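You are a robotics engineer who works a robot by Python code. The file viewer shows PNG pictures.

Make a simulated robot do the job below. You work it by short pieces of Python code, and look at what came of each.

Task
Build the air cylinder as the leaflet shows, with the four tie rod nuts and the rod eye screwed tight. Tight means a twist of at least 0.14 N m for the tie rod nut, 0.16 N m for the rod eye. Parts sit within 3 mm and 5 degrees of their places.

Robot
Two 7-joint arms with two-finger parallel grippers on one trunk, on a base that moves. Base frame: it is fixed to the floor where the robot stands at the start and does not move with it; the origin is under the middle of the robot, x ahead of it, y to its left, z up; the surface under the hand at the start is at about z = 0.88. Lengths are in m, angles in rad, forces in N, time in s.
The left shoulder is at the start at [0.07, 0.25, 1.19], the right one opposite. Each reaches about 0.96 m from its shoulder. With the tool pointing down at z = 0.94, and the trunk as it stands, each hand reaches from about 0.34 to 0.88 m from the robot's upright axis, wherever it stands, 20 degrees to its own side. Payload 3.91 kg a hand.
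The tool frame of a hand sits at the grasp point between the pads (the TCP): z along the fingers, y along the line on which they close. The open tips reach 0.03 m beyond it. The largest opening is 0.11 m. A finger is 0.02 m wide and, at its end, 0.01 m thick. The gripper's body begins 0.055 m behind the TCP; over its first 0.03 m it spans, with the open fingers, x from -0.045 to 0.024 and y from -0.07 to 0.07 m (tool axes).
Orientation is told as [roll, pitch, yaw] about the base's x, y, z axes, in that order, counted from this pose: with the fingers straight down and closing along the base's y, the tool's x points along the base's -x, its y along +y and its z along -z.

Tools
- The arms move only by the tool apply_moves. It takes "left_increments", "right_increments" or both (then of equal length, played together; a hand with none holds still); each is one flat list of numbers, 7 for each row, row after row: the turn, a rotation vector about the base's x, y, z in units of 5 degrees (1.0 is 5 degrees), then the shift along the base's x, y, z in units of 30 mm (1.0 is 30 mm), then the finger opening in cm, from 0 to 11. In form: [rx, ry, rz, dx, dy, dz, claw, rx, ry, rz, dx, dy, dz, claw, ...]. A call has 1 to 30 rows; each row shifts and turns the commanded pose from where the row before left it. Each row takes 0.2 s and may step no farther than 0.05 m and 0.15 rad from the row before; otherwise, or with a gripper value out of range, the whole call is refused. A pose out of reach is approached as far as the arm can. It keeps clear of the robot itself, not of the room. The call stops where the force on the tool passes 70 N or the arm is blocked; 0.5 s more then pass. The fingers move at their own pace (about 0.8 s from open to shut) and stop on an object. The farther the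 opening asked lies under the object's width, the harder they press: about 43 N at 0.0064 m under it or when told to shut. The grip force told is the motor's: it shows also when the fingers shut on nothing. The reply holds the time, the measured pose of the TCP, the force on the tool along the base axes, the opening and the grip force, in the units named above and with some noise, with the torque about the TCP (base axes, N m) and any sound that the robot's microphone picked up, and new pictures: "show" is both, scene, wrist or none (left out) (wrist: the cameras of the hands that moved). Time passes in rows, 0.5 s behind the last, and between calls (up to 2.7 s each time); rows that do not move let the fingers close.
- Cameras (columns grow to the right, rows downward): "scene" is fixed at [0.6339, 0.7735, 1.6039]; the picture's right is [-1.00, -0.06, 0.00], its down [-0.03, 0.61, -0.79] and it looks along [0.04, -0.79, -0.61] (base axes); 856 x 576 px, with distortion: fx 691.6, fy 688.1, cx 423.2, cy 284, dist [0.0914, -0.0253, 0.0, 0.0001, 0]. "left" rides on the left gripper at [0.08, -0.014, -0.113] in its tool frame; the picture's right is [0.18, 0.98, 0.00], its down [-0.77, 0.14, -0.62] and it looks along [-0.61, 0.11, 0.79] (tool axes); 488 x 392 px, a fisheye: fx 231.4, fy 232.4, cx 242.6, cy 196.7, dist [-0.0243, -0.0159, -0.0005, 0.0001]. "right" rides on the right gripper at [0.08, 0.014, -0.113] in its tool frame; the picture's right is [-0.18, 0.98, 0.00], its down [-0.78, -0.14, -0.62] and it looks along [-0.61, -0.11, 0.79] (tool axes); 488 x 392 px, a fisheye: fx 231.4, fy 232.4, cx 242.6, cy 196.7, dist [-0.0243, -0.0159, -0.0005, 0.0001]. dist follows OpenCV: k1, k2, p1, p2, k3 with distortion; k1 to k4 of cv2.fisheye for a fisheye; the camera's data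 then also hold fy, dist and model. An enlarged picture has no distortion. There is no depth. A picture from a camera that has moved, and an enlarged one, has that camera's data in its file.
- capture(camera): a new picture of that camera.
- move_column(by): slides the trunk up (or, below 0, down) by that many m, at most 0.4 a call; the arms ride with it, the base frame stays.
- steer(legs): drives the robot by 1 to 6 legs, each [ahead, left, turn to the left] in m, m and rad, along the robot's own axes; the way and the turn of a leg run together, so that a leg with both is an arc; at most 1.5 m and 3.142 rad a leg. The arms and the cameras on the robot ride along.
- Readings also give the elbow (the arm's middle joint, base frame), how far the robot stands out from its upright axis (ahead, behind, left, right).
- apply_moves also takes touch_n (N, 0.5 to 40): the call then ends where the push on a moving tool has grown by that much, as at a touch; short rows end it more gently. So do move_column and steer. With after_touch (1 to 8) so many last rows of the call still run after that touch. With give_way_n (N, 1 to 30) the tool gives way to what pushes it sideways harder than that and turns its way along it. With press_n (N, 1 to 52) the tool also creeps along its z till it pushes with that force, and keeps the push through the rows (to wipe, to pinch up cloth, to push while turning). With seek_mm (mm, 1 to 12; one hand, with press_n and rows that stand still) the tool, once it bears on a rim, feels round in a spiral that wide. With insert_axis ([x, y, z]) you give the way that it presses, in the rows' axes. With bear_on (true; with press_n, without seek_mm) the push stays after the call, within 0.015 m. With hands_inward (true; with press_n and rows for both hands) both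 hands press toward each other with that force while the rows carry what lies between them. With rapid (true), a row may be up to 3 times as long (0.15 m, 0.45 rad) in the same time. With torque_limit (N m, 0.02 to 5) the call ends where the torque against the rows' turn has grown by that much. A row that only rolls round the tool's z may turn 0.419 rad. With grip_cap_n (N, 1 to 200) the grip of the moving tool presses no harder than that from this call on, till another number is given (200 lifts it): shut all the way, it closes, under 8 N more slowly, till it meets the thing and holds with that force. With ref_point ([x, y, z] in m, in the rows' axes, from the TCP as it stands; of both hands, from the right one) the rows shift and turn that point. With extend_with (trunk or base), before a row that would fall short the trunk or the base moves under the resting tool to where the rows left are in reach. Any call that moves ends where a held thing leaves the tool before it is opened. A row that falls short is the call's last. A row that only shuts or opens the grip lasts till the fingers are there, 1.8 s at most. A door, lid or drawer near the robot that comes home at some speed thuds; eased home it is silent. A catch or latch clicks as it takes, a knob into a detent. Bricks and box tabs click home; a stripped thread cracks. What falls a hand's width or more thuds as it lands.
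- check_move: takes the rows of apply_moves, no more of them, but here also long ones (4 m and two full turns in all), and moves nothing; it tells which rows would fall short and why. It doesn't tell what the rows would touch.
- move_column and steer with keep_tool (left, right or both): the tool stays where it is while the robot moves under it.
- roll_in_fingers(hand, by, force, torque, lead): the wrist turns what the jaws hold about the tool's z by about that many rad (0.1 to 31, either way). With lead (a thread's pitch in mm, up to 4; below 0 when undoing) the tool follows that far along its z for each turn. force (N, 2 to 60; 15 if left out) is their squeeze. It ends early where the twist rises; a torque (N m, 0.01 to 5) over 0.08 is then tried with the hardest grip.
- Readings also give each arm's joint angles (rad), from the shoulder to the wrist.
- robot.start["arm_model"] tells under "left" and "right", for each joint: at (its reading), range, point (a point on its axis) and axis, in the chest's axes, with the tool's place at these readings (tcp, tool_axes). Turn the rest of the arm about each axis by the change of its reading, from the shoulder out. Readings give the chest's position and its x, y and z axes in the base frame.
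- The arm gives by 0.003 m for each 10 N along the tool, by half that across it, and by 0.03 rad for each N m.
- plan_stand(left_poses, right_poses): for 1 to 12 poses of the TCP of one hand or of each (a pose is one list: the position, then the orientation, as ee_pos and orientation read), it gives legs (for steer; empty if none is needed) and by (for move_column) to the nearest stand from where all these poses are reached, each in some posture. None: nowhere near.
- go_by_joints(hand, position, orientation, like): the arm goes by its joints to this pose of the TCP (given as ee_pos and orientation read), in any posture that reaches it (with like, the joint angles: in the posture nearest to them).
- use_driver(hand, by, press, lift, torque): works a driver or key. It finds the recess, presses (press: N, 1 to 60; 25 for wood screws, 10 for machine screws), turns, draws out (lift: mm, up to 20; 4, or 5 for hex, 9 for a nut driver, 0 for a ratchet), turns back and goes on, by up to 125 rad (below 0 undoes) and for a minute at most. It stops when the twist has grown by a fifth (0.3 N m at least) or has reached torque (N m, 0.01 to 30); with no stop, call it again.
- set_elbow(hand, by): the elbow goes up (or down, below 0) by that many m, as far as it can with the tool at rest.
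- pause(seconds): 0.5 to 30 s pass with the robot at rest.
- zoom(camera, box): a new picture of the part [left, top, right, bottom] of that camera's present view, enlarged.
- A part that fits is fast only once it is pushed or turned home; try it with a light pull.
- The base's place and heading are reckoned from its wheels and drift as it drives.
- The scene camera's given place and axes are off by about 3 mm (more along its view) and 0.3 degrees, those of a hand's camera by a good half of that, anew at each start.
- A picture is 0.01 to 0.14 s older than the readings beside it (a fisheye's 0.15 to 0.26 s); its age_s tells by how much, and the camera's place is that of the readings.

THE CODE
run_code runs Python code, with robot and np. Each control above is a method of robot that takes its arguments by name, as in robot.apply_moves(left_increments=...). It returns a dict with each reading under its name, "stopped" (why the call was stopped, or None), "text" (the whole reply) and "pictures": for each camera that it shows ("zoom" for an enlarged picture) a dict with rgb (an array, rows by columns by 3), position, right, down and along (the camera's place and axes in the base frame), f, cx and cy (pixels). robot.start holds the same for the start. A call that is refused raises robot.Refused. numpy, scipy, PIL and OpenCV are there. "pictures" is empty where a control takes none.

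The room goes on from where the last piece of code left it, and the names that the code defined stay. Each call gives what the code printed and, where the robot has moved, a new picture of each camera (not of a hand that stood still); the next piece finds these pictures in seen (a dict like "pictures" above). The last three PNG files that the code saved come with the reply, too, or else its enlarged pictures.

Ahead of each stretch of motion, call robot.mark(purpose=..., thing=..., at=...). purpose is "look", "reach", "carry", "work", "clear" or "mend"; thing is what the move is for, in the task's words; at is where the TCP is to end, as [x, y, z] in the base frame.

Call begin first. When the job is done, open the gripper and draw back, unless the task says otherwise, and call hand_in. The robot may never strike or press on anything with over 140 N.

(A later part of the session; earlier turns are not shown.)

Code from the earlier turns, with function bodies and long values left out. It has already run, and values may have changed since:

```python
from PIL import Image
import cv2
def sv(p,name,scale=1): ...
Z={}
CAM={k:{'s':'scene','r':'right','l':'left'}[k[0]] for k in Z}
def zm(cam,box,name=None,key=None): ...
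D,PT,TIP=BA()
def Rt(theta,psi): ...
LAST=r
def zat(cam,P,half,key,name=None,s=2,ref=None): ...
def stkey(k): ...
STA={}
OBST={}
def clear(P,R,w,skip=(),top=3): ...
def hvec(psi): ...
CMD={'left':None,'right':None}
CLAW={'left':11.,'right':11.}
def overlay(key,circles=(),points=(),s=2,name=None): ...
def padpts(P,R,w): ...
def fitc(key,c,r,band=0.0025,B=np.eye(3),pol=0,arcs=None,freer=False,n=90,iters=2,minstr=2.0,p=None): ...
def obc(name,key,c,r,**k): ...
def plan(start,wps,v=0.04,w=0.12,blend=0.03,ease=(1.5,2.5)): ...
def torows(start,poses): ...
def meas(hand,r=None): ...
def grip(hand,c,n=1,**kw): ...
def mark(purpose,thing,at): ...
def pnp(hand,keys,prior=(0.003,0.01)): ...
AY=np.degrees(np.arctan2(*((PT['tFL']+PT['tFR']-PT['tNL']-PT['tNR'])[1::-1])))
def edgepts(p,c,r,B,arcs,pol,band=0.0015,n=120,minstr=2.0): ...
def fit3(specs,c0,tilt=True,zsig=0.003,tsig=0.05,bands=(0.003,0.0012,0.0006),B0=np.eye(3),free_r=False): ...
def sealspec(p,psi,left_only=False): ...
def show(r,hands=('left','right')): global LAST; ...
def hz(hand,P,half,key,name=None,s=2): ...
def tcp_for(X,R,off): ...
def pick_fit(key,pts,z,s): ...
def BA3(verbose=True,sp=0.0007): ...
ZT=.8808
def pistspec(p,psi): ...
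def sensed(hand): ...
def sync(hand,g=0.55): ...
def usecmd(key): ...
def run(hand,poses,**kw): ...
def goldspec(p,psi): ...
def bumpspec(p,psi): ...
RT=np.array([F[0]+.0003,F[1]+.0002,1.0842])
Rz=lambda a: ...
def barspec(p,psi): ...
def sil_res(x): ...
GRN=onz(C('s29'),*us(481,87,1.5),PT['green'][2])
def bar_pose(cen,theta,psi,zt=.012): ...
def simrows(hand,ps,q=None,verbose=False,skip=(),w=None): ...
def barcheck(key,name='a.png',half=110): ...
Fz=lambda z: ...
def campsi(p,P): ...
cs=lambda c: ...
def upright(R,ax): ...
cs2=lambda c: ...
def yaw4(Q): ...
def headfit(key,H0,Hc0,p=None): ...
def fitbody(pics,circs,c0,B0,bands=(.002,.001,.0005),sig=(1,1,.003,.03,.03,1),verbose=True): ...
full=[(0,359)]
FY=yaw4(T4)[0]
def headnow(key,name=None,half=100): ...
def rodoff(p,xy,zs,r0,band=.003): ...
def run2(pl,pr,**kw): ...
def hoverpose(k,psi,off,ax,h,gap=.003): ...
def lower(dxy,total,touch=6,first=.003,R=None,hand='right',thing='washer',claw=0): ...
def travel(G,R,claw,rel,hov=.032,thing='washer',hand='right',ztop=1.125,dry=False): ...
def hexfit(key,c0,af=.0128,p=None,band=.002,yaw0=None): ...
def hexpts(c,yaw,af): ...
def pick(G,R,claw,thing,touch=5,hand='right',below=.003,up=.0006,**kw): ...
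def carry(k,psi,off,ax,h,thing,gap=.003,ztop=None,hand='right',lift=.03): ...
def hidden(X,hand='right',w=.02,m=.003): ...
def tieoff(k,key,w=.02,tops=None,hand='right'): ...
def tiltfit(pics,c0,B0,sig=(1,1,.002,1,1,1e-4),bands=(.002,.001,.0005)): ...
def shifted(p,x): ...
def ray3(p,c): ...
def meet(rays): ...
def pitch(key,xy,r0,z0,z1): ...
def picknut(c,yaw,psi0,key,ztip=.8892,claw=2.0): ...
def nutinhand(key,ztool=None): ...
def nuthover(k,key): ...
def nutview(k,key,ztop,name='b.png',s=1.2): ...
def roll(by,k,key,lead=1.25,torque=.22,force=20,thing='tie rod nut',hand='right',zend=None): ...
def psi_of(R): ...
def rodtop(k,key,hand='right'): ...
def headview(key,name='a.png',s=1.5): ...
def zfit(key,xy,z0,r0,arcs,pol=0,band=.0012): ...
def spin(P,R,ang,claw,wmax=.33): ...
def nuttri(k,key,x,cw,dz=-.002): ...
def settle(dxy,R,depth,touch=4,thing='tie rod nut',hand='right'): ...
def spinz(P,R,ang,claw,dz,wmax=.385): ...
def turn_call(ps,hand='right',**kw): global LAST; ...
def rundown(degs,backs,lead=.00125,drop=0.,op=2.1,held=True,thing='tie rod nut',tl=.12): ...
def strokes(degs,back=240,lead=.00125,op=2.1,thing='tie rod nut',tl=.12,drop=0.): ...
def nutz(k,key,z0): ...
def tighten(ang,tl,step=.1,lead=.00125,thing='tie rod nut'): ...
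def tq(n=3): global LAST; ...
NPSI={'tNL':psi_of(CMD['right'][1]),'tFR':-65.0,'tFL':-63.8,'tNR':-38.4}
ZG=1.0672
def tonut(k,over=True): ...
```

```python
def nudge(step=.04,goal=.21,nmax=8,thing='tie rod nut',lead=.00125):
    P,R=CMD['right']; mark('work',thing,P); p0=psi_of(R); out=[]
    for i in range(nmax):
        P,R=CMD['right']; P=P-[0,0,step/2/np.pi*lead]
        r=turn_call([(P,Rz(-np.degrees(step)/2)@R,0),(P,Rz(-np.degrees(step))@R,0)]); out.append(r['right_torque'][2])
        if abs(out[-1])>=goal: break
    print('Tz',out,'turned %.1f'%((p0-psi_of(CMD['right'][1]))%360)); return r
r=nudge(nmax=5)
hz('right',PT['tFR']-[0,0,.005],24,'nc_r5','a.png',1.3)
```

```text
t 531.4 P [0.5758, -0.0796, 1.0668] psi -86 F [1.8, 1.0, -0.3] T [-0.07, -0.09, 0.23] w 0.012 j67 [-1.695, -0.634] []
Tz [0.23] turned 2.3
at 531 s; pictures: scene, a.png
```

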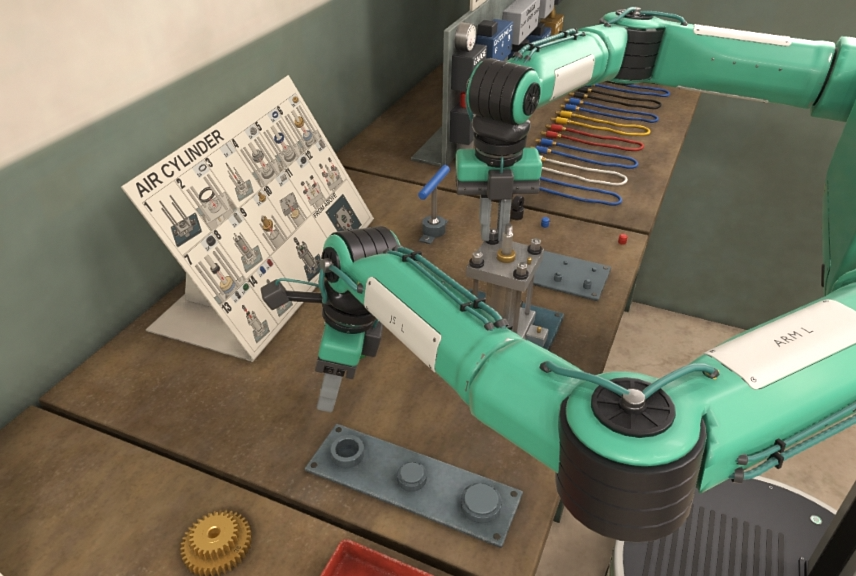

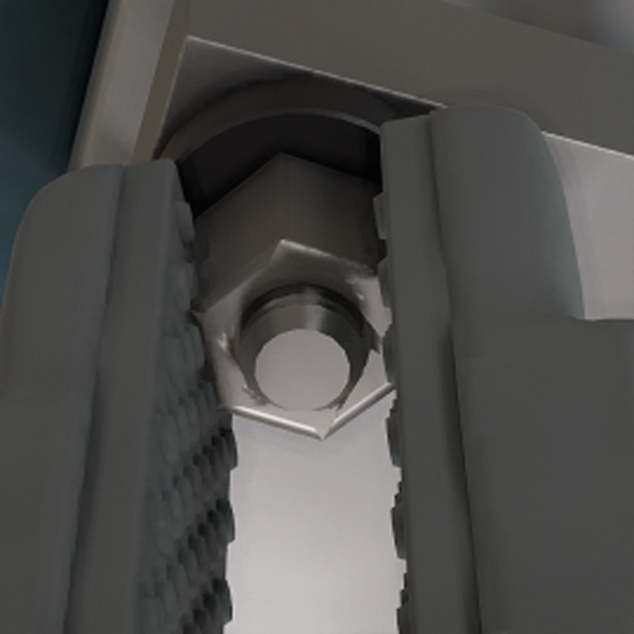

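```python
NPSI['tFR']=psi_of(CMD['right'][1])
for k,over in [('tFL',False),('tNR',True)]:
    r=tonut(k,over)
    r=tighten(1.5,.2,step=.05)
    if not r['stopped']: r=tighten(1.0,.2,step=.05)
    r=nudge(step=.035,nmax=5); NPSI[k]=psi_of(CMD['right'][1])
headview('hd_s17',name='c.png',s=1.2)
```

```text
clear ((4.6, 'tips', 'rod'), 4)
t 533.9 stopped: None
right [ 0.6005 -0.02    1.0654] [ 0.002 -0.006  2.036] F [0.0, -0.2, 0.0] T [0.01, 0.03, -0.02] w 0.0208 g 0.1 
   q [1.628, -0.168, -1.456, 1.166, 1.585, -1.684, -1.054] el [0.3725, -0.3154, 1.217]
  >> right joints allow a turn about the tool's z of: [4.014, -1.92]
   rows 9 meas-target mm [ 0.5  0.  -1.8] mrad [4.5 4.5 7.9]
   sync [ 0.5  0.2 -1.4] [4.  4.5 5.2]
rod top seen at [-0.76 -0.26  0.  ] 2.98 0.041 90
hex yaw off -0.2 0.76
t 534.6 P [0.5991, -0.0201, 1.0663] psi -64 F [-0.1, 0.0, -0.1] T [0.01, -0.02, 0.0] w 0.0122 j67 [-1.686, -1.038] []
STOP stopped in row 13 (right hand): the torque grew by the amount asked; the commanded pose is now the measured one
t 539.6 P [0.5992, -0.0201, 1.0662] psi -99 F [0.9, 1.6, 0.4] T [-0.02, -0.05, -0.06] w 0.0122 j67 [-1.688, -0.422] ['stopped in row 13 (right hand): the torque grew by the amount asked; the commanded pose is now the measured one']
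turned deg 35
t 540.2 P [0.5992, -0.0201, 1.0662] psi -101 F [2.1, 0.6, 0.3] T [-0.03, -0.03, 0.17] w 0.0122 j67 [-1.689, -0.398] []
t 540.8 P [0.5993, -0.0201, 1.0662] psi -103 F [1.6, 1.0, 0.0] T [0.03, -0.03, 0.23] w 0.0122 j67 [-1.691, -0.365] []
Tz [0.17, 0.23] turned 4.0
clear ((3.0, 'tips', 'tNR'), 15)
t 545.0 stopped: None
right [ 0.5175 -0.0563  1.0644] [0.002 0.005 2.474] F [0.0, -0.3, 0.0] T [-0.03, 0.01, 0.01] w 0.021 g 0.0 
   q [1.641, 0.024, -1.466, 1.566, 1.632, -1.677, -1.286] el [0.3544, -0.3866, 1.2158]
  >> right joints allow a turn about the tool's z of: [4.363, -1.571]
   rows 18 meas-target mm [ 0.1 -0.2 -2.8] mrad [-4.7 -2.7  2.6]
   sync [ 0.4 -0.2 -2.3] [-4.6 -3.6  2. ]
rod top seen at [ 0.57 -0.18  0.  ] 3.0 0.056 90
hex yaw off 1.2 0.94
t 546.0 P [0.5171, -0.0568, 1.0648] psi -37 F [-2.3, 2.0, -3.1] T [-0.1, -0.07, 0.0] w 0.0118 j67 [-1.676, -1.306] []
STOP stopped in row 18 (right hand): the torque grew by the amount asked; the commanded pose is now the measured one
t 552.2 P [0.5169, -0.0568, 1.0653] psi -86 F [-0.7, -2.5, 0.1] T [0.03, 0.0, 0.0] w 0.0118 j67 [-1.67, -0.457] ['stopped in row 18 (right hand): the torque grew by the amount asked; the commanded pose is now the measured one']
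turned deg 48
t 552.8 P [0.5169, -0.0568, 1.0653] psi -87 F [1.4, -1.6, -0.2] T [0.04, -0.02, 0.22] w 0.0118 j67 [-1.672, -0.433] []
Tz [0.22] turned 2.0
at 553 s; pictures: scene, right, a.png, c.png
```

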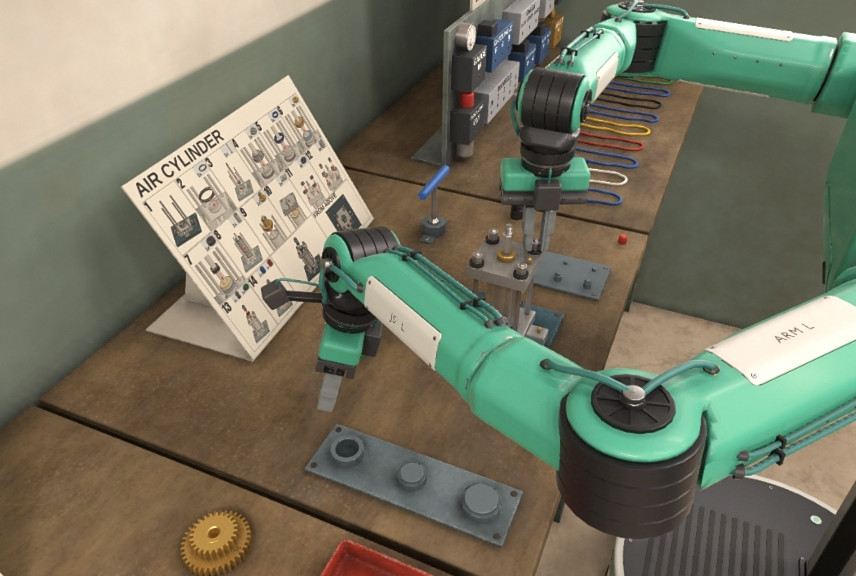

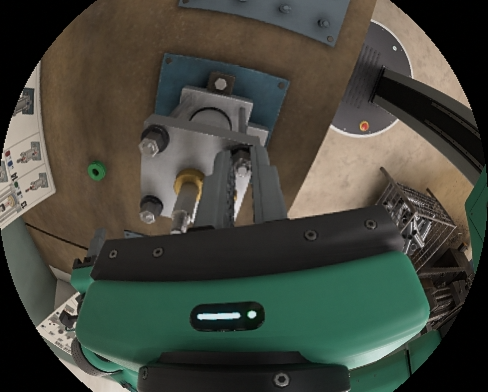

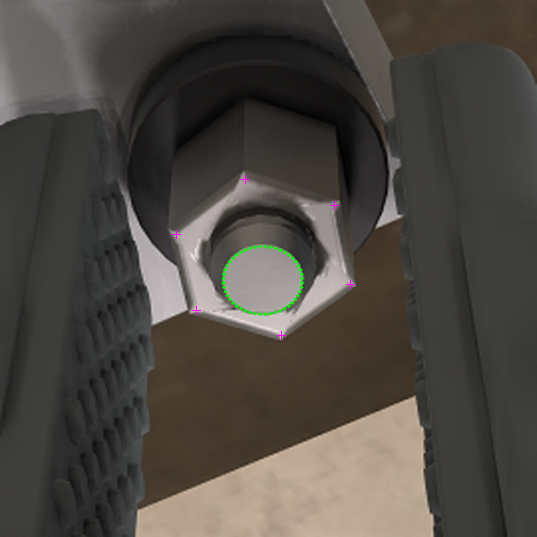

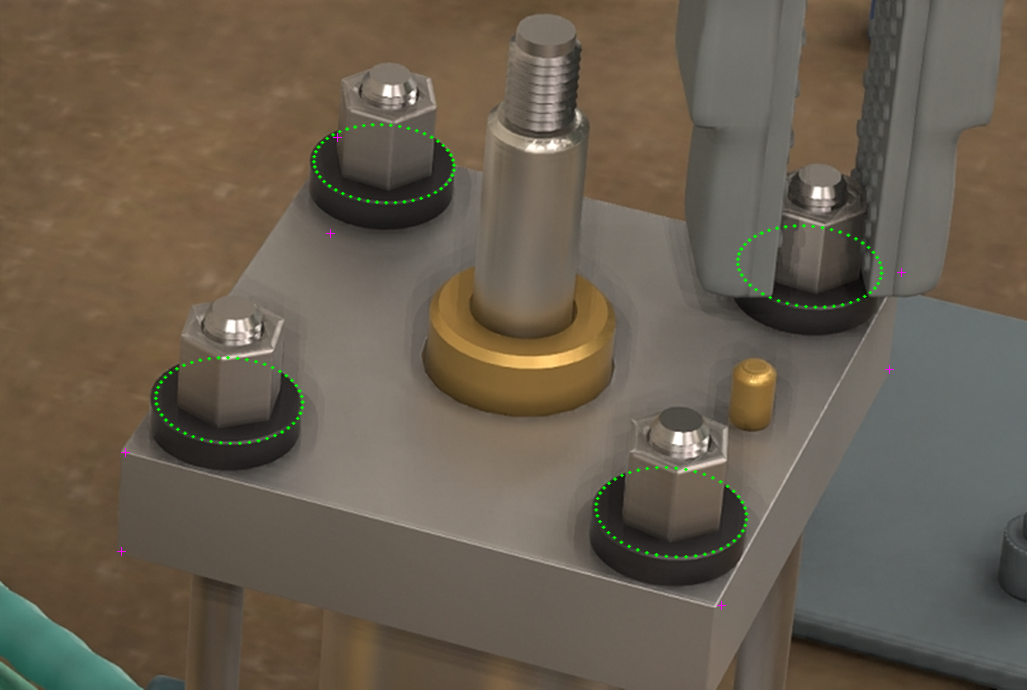

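```python
r=tonut('tNL',False)
r=nudge(step=.035,nmax=10); NPSI['tNL']=psi_of(CMD['right'][1])
```

```text
clear ((4.9, 'tips', 'rod'), 3)
t 555.9 stopped: None
right [0.5395 0.0034 1.0645] [-0.002  0.003  1.478] F [0.8, 0.3, 0.5] T [0.0, -0.02, 0.0] w 0.021 g 0.1 
   q [1.648, -0.134, -1.485, 1.389, 1.625, -1.656, -0.307] el [0.3718, -0.3246, 1.2244]
  >> right joints allow a turn about the tool's z of: [3.316, -2.618]
   rows 9 meas-target mm [-1.3  0.3 -2.7] mrad [-3.2 -1.7  5. ]
   sync [-1.   0.6 -3.3] [-3.2 -1.6  4.1]
rod top seen at [ 0.19 -0.03  0.  ] 2.97 0.05 90
hex yaw off 0.1 0.77
t 556.9 P [0.5406, 0.0026, 1.065] psi -95 F [1.5, 2.2, 0.1] T [0.06, 0.02, 0.0] w 0.0121 j67 [-1.66, -0.311] []
t 557.6 P [0.5407, 0.0026, 1.065] psi -97 F [0.9, 1.7, 0.1] T [0.1, -0.06, 0.2] w 0.0121 j67 [-1.662, -0.284] []
t 558.3 P [0.5406, 0.0025, 1.0651] psi -99 F [2.1, 5.3, -0.1] T [-0.01, -0.03, 0.2] w 0.0121 j67 [-1.656, -0.246] []
t 559.0 P [0.5407, 0.0025, 1.0651] psi -101 F [1.3, 5.3, 0.0] T [0.0, -0.02, 0.26] w 0.0122 j67 [-1.656, -0.211] []
Tz [0.2, 0.2, 0.26] turned 6.0
at 559 s; pictures: scene, right, a.png
```

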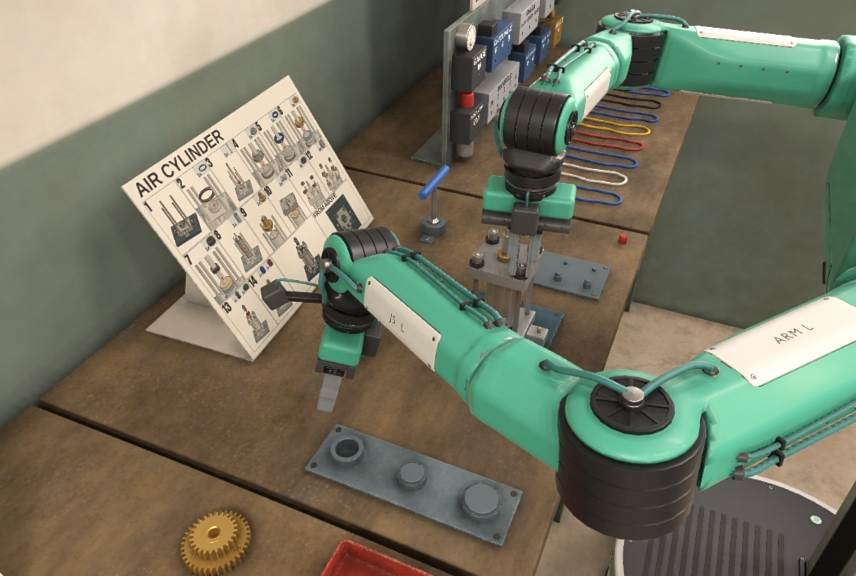

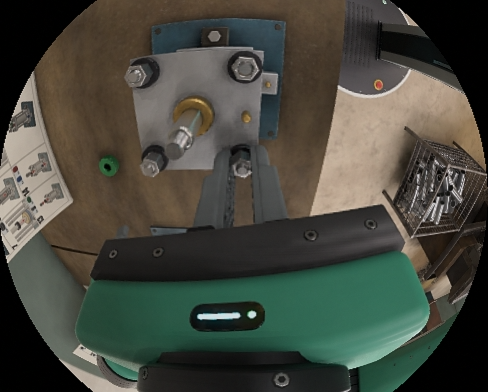

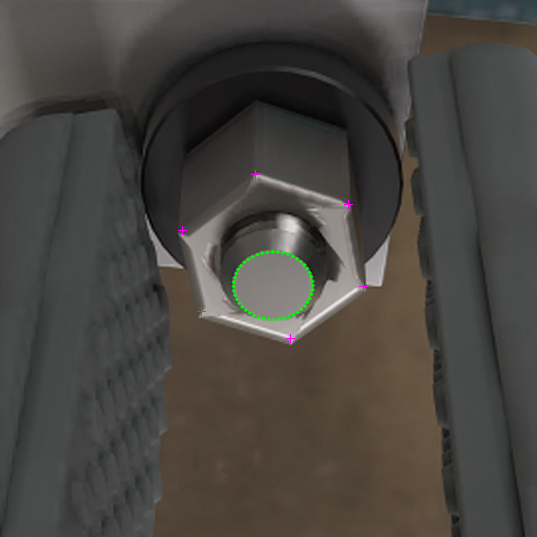

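```python
print([k for k in Z if CAM[k]=='scene'])
zm('scene',[232,292,282,352],None,'lf13'); zm('scene',[222,262,292,322],None,'lf13b')
a_=cv2.resize(Z['lf13']['rgb'],None,fx=1.3,fy=1.3,interpolation=cv2.INTER_CUBIC); Image.fromarray(a_).save('a.png')
EYE=np.array([.511,-.383,.905]); zat('scene',EYE,20,'ey_s','b.png',1.3)
LEAF=np.array([.90,-.06,.93])
p=robot.capture(camera='left')['pictures']['left']; sv(p,'c.png',2)
```

```text
['s_base', 's_tray', 's_tray2', 's_hand', 's_hand2', 's1', 's2', 's3', 's_hand3', 's4', 's5', 's6', 's7', 'S', 's8', 's9', 's10', 's11', 's12', 's13', 's14', 's15', 's16', 's17', 's18', 's19', 's20', 's21', 's22', 's23', 's24', 's25', 's26', 's27', 's28', 's29', 's30', 'bl_s3', 'bl_s4', 'bl_s6', 'bu_s', 'bu_s4', 'bu_s8', 'tr_s1', 'hd_s1', 'w2_s', 'wa_s3', 'wa_s7', 'wb_s3', 'wc_s3', 'wc_s4', 'wd_s3', 'n1_s', 'n1_s2', 'na_s', 'na_s2', 'na_s3', 'na_s4', 'na_s5', 'hd_s9', 'hd_s10', 'hd_s11', 'n2_s', 'nb_s', 'nb_s2', 'nb_s3', 'nb_s4', 'hd_s12', 'nc_s', 'nc_s2', 'nc_s4', 'hd_s13', 'nd_s', 'nd_s2', 'nd_s4', 'hd_s14', 'hd_s15', 'hd_s16', 'hd_s17']
at 559 s; pictures: a.png, b.png, c.png
```

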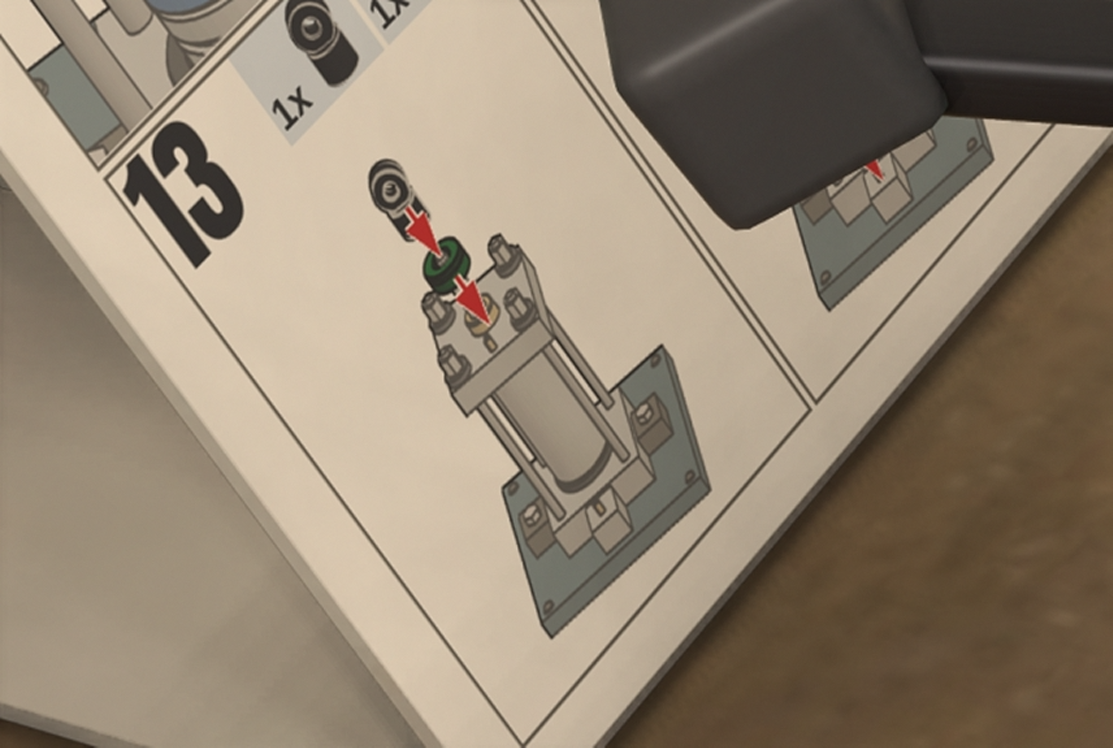

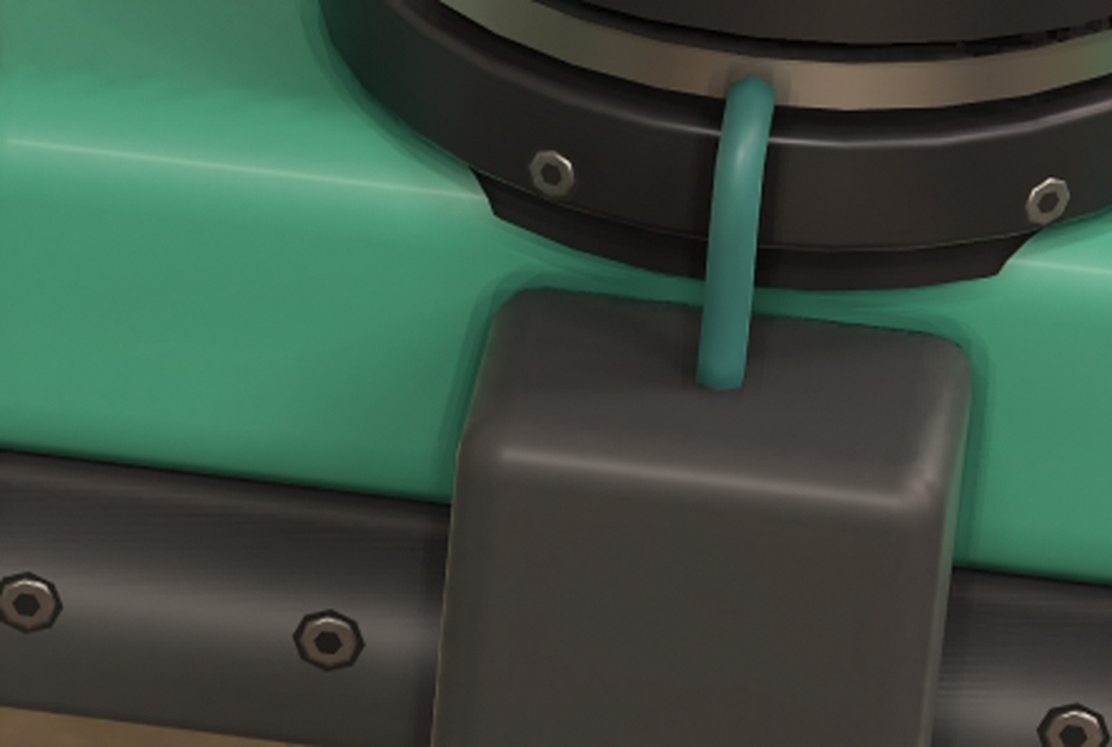

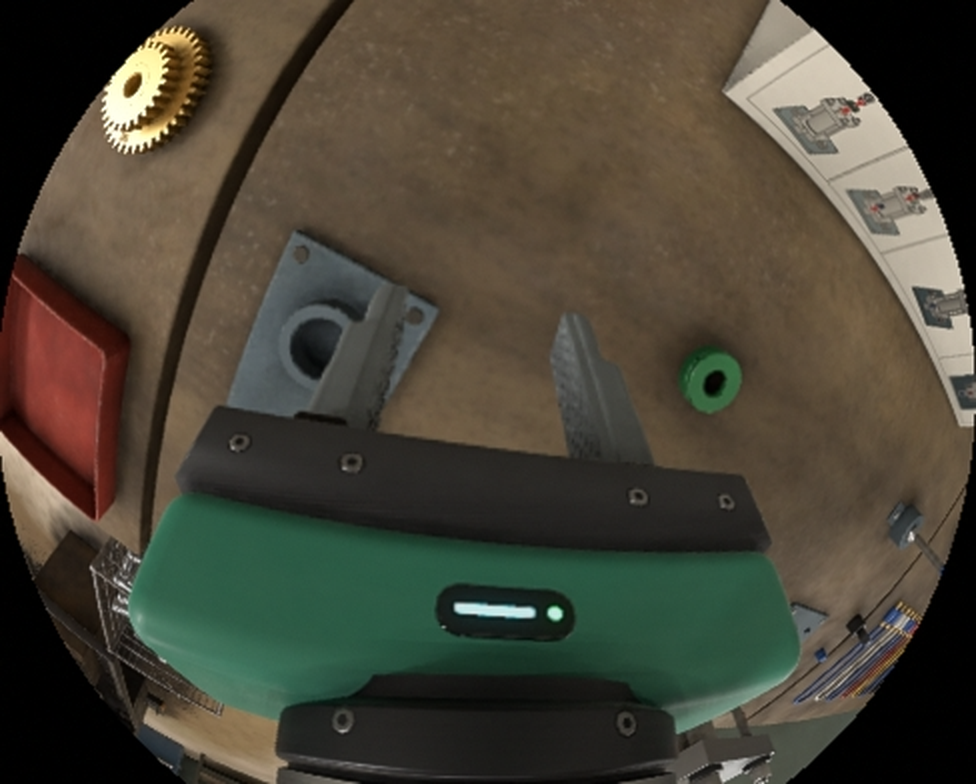

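```python
pr=travel(np.array([.511,-.383,.945]),Rt(0,-100),2.6,2.1,hov=.04,ztop=1.125,dry=True)
P,R=CMD['left']; GW=np.array([GRN[0],GRN[1],.8935])
pl=plan((P,R,CLAW['left']),[(np.r_[GW[:2]+[.002,.03],.965],Rt(3,-8),5.0,.015),(np.r_[GW[:2],.945],Rt(0,-10),5.0,.012)],ease=(2,3)); pl=[(P,R,CLAW['left'])]*max(0,len(pr)-len(pl))+pl; simrows('left',pl)
mark('reach','wiper',np.r_[GW[:2],.914])
r=run2(pl,pr)
hz('left',GW,36,'gr_l'); c,r_,res,n=fitc('gr_l',GW,.0165,band=.0025); print((c-GW)*1e3,r_,res,n); c_,r2,res,n=fitc('gr_l',c,.0078,band=.0015); print((c_-GW)*1e3,r2,res,n)
overlay('gr_l',circles=[(c,r_),(c_,r2),(np.r_[c[:2],ZT],.0169)],name='a.png',s=1.5)
hz('right',EYE+[0,0,.01],36,'ey_r','b.png',1.6); zat('scene',EYE,20,'ey_s','c.png',1.3)
```

```text
rows 15 max err 0.0001 max step 0.09 min|j6| 1.60 arm (164, 'rod', 0) hand ((8.9, 'tips', 'rod'), 1) end [ 1.49  0.66 -1.49  1.67  1.51 -1.6  -0.75] [ 0.2  -0.59  1.17]
rows 18 max err 0.0002 max step 0.04 min|j6| 1.33 arm (115, 'tFL', 17) hand ((22.0, 'tips', 'green'), 17) end [ 1.5   0.63 -1.6   1.22  1.54 -1.48 -2.36] [0.54 0.3  1.17]
t 564.5 stopped: None
left [0.7732 0.0076 0.9435] [0.    0.    2.966] F [0.4, 0.0, 0.0] T [0.04, -0.02, -0.03] w 0.0505 g 0.1 
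   q [1.499, 0.642, -1.593, 1.25, 1.532, -1.487, -2.347] el [0.5437, 0.3014, 1.1693]
right [ 0.5109 -0.3824  0.9841] [0.    0.    1.399] F [0.6, -0.5, 0.0] T [0.01, -0.03, -0.02] w 0.0262 g 0.1 
   q [1.477, 0.667, -1.484, 1.688, 1.497, -1.606, -0.742] el [0.1984, -0.5889, 1.1644]
  >> left joints allow a turn about the tool's z of: [0.524, -5.236] | right joints allow a turn about the tool's z of: [3.665, -2.094]
   sync left [ 0.9 -1.1 -0.6] [ 0.5 -0.8 -0.4]
   sync right [ 0.   1.  -0.5] [-0.1  1.2  3. ]
[ 1.9307 -0.5639  0.    ] 0.016457910907206084 0.05000000000000047 90
[ 1.2671 -0.5391  0.    ] 0.007990202034889381 0.09999999999999985 90
at 564 s; pictures: scene, right, left, a.png, b.png, c.png
```

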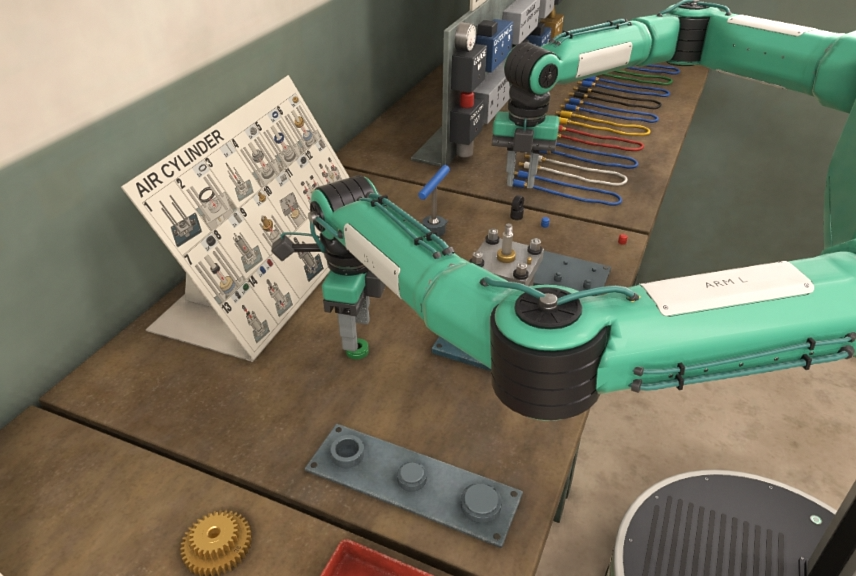

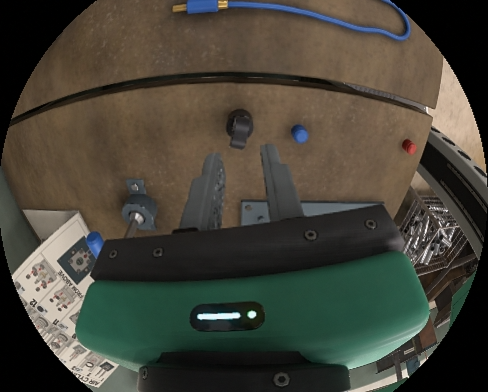

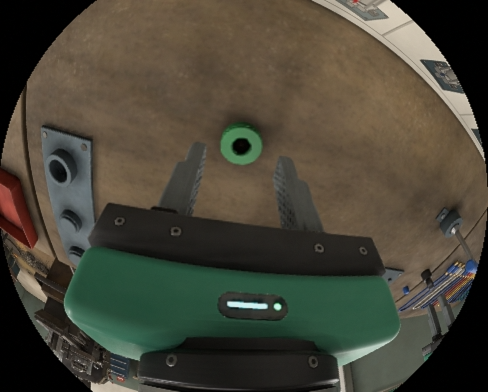

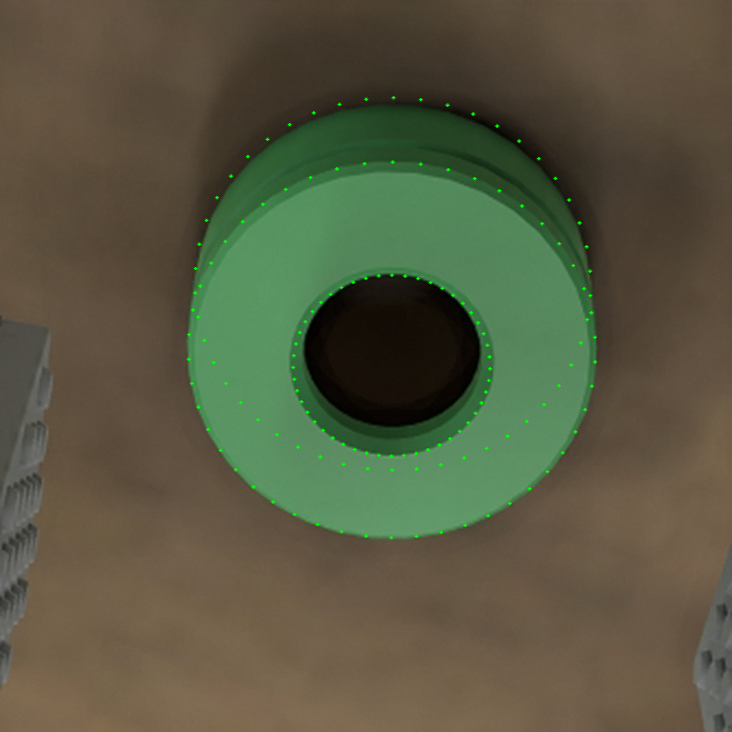

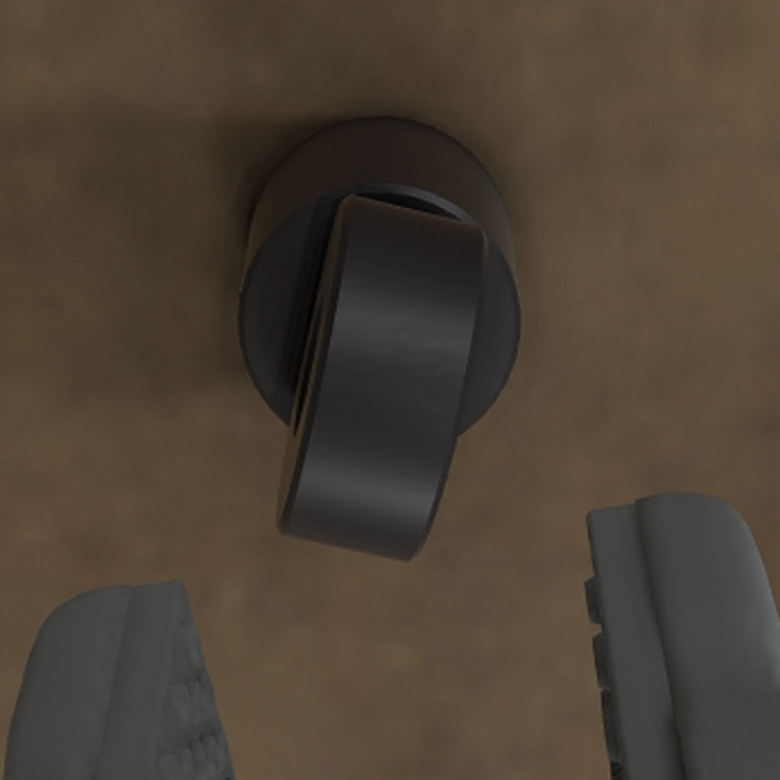

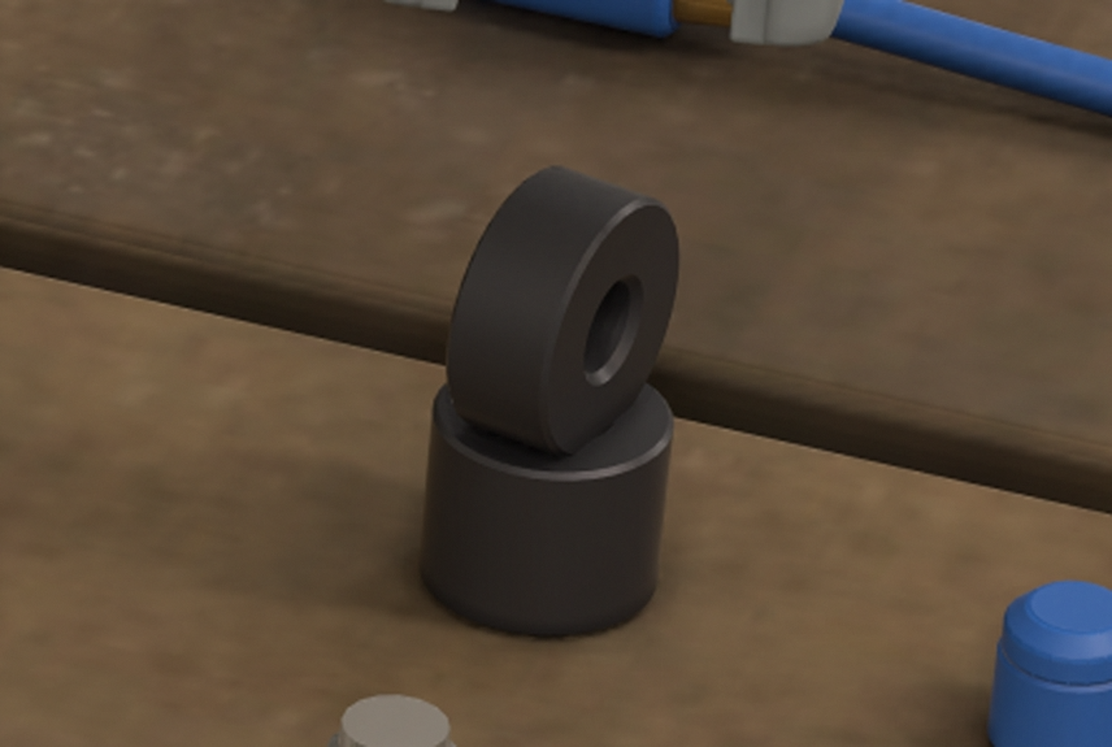

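```python
cG=np.r_[(c[:2]+c_[:2])/2,.8935]; R=Rt(0,-10); G=np.r_[cG[:2],.9135]
mark('reach','wiper',G)
ps=plan((*CMD['left'],5.0),[(G+[0,0,.014],R,4.4,.012),(G,R,4.4,.008)],ease=(1,2.5))+[(G,R,0),(G,R,0)]
r=run('left',ps,grip_cap_n=200)
hz('left',cG,42,'gr_l2'); Pt,Rt_=STA[stkey('gr_l2')]['tool']
c1,r1,res,n=fitc('gr_l2',cG,.0080,band=.0015); offG=Rt_.T@(c1-Pt); axG=Rt_.T@np.array([0,0,1.]); print('in hand',offG*1e3,r1,res)
overlay('gr_l2',circles=[(c1,r1),(c1,.016)],name='a.png',s=1.3)
OBST.pop('green',None); HG=.0127
if abs(r['left_grip_width']-.033)<.002:
    RG=upright(Rt(0,AY),axG); Ph=tcp_for(Fz(1.0885+HG),RG,offG); P,R=CMD['left']
    wps=[(P+[0,0,.04],R,0,.02),(np.array([.69,-.01,1.10]),Rt(0,-15),0,.035),(np.r_[Ph[:2]+[.035,.006],Ph[2]+.012],RG,0,.03),(Ph+[0,0,.006],RG,0,.015),(Ph,RG,0,.008)]
    ps=plan((P,R,0),wps,blend=.025,ease=(1.5,2.5)); simrows('left',ps[2:],w=.034)
    mark('carry','wiper',Ph-[0,0,.06]); r=run('left',ps)
    P,R=CMD['left']; cw=P+R@offG
    x=tieoff('none','gw',w=.034,hand='left'); print('wiper-rod',(cw-RT-x)*1e3)
    hz('left',Fz(1.075),50,'gr_l3'); overlay('gr_l3',circles=[(cw,.008),(RT+x,.004),(Fz(1.038)+x,.0117),(Fz(1.038)+x,.0075)],name='b.png',s=1.8)
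```

```text
t 566.2 stopped: None
left [0.7731 0.0073 0.9137] [-0.002 -0.002  2.966] F [-0.2, 0.8, -0.8] T [-0.01, -0.04, 0.0] w 0.0331 g 42.6 
   q [1.454, 0.634, -1.597, 1.23, 1.511, -1.449, -2.354] el [0.5396, 0.2991, 1.1541]
  >> left joints allow a turn about the tool's z of: [0.524, -5.411]
   rows 7 meas-target mm [-1.6 -0.1  0.2] mrad [ 2.3  1.6 -1.1]
   sync [-1.  -0.7  0.7] [ 2.7  1.7 -0.5]
in hand [ 1.226  -0.2644 20.3951] 0.008003896745915895 0.09999999999999985
rows 14 max err 0.0002 max step 0.07 min|j6| 1.52 arm (121, 'tFL', 0) hand ((12.4, 'tips', 'rod'), 13) end [ 1.74  0.7  -1.46  1.88  1.76 -1.74 -1.96] [0.53 0.33 1.25]
t 569.8 stopped: None
left [ 0.5563 -0.0365  1.122 ] [-0.001 -0.004  2.768] F [-0.3, 0.1, -0.1] T [-0.01, 0.0, -0.02] w 0.0331 g 43.0 
   q [1.745, 0.709, -1.459, 1.89, 1.77, -1.742, -1.95] el [0.5322, 0.3279, 1.2453]
  >> left joints allow a turn about the tool's z of: [1.047, -5.061]
   rows 16 meas-target mm [-1.2  1.5  0.4] mrad [0.8 2.8 0.6]
   sync [-0.5  0.6  0.8] [ 0.6  2.8 -0.2]
tFL [-0.65 -0.94] 3.19 0.085 90
tFR [-0.48 -1.  ] 2.96 0.026 90
fixture offset mm [-0.48 -0.99  0.01]
wiper-rod [-0.1443  1.118  17.4323]
at 570 s; pictures: scene, left, a.png, t.png, b.png
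```

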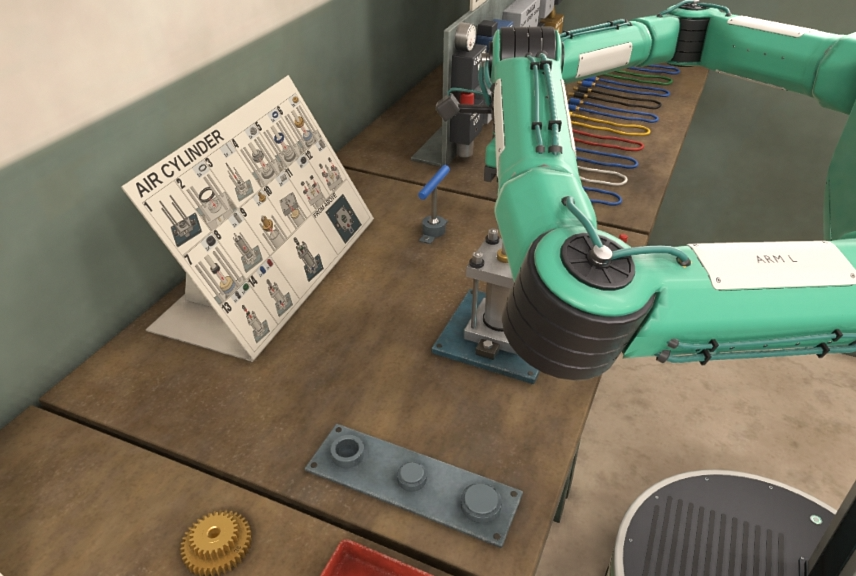

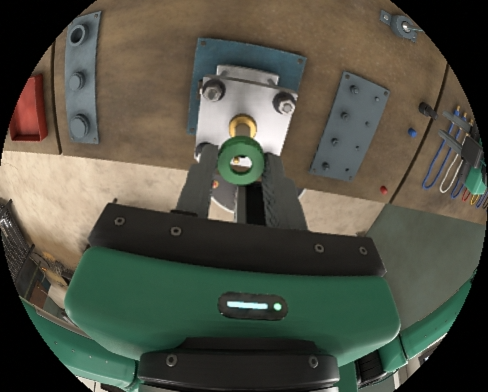

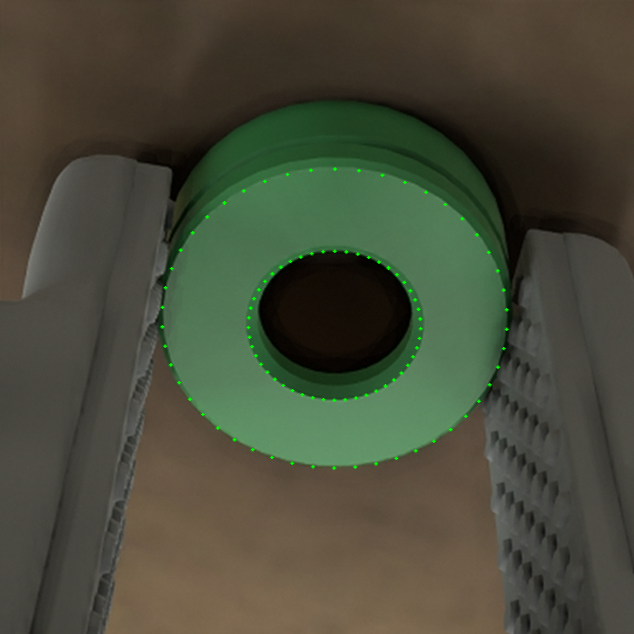

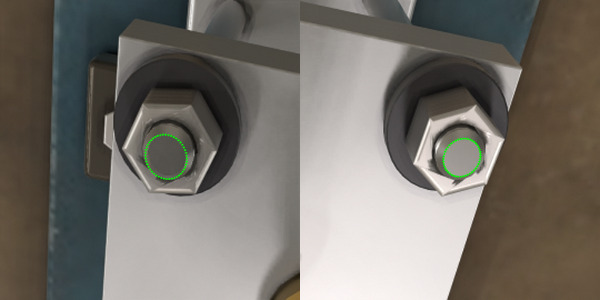

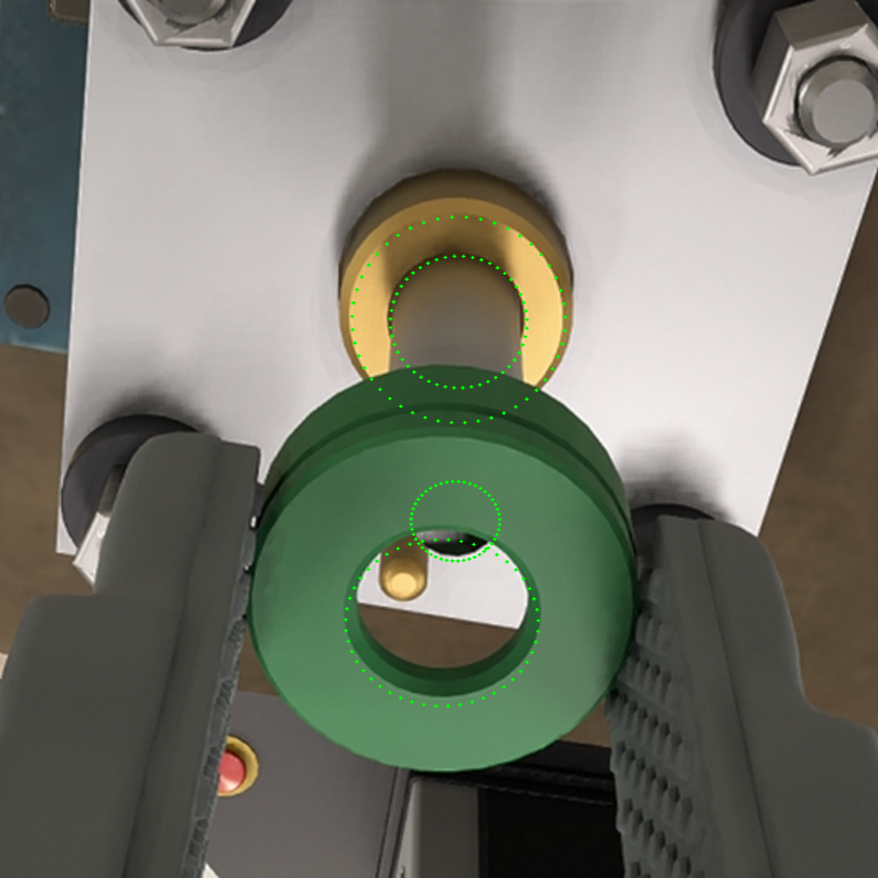

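```python
GC=[(np.zeros(3),.0080,full,[1,0,0]),(np.zeros(3),.0160,[(FY-70,FY+70)],-1)]
hz('left',cw,42,'gr_l4')
for key in ['gr_l2','gr_l4']:
    Pt,Rt_=STA[stkey(key)]['tool']; c0=Pt+Rt_@offG
    a1=fitc(key,c0,.008,band=.0018); a2=fitc(key,a1[0],.0163,band=.001)
    print(key,np.round(Rt_.T@(a1[0]-Pt)*1e3,2),round(a1[1]*1e3,3),np.round(Rt_.T@(a2[0]-Pt)*1e3,2),round(a2[1]*1e3,3))
    overlay(key,circles=[(a1[0],a1[1]),(a1[0],.016),(a1[0]-[0,0,HG],.0166)],points=padpts(Pt,Rt_,.0331),name='a.png' if key=='gr_l2' else 'b.png',s=1.6)
```

```text
gr_l2 [ 1.22 -0.21 20.4 ] 8.013 [ 1.8  -0.55 20.39] 16.295
gr_l4 [ 2.09 -0.42 20.39] 7.931 [ 2.71 -0.44 20.39] 16.259
at 570 s; pictures: a.png, b.png
```

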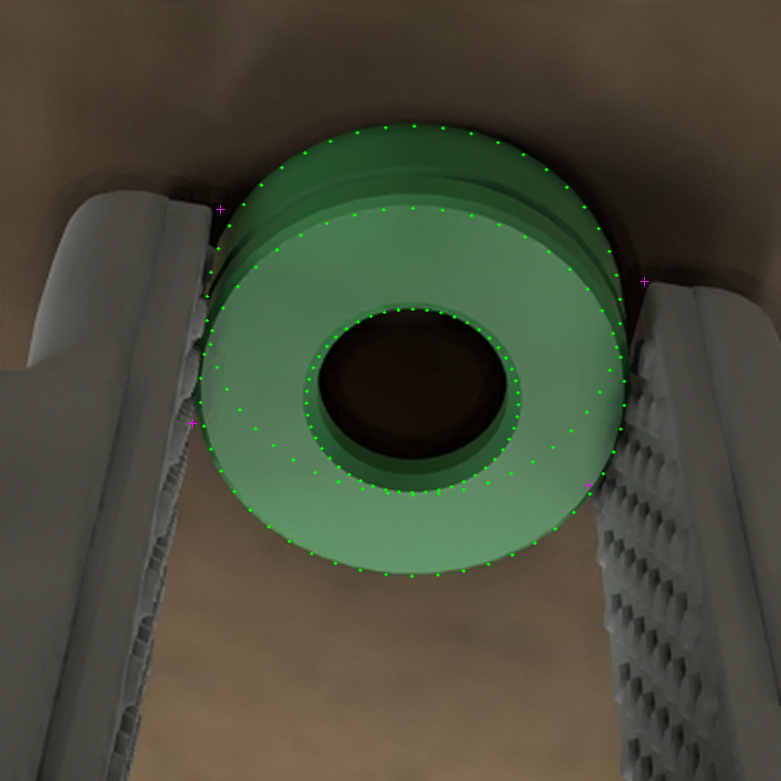

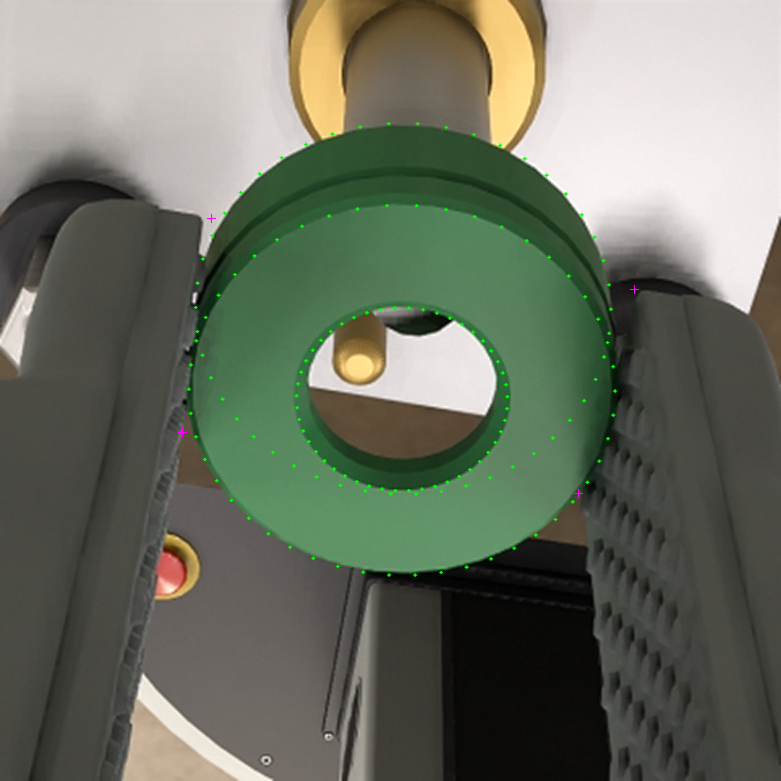

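```python
P,R=CMD['left']; P0=P.copy(); zW0=P[2]
mark('carry','wiper',P+[0,0,-.06])
dz=[.002,.006,.011,.016,.021,.025,.028,.031,.034,.039,.044,.048,.051,.053,.055,.057,.059,.061,.063]
r=run('left',[(P+[-.0001,-.0012,-d],RG,0) for d in dz],touch_n=6)
print('down',(meas('left')[0]-P0)*1e3)
P,R=CMD['left']; cw=P+R@(offG+[.0006,-.0002,.0005])
hz('left',Fz(1.045),55,'gr_l5'); overlay('gr_l5',circles=[(cw,.008)],name='b.png',s=1.8); print(cw)
```

```text
t 572.0 stopped: stopped in row 8 (left hand): the force on the tool changed by as much as was asked; the commanded pose now lies on the row's line, as far along as the tool got
left [ 0.5559 -0.038   1.0969] [-0.003  0.002  2.767] F [-0.3, 0.3, -0.6] T [-0.03, -0.02, 0.02] w 0.0331 g 43.5 
   q [1.723, 0.712, -1.494, 1.911, 1.733, -1.698, -1.943] el [0.5351, 0.3298, 1.2391]
  >> left joints allow a turn about the tool's z of: [1.047, -5.061]
   rows 19 meas-target mm [-1.2  0.8 37.9] mrad [ 0.4 -3.6 -0.4]
   sync [-0.9  0.3  0.5] [ 0.2 -3.7 -1.2]
down [ -1.3448  -0.3635 -25.1419]
[ 0.5585 -0.0389  1.0763]
at 572 s; pictures: scene, left, b.png
```

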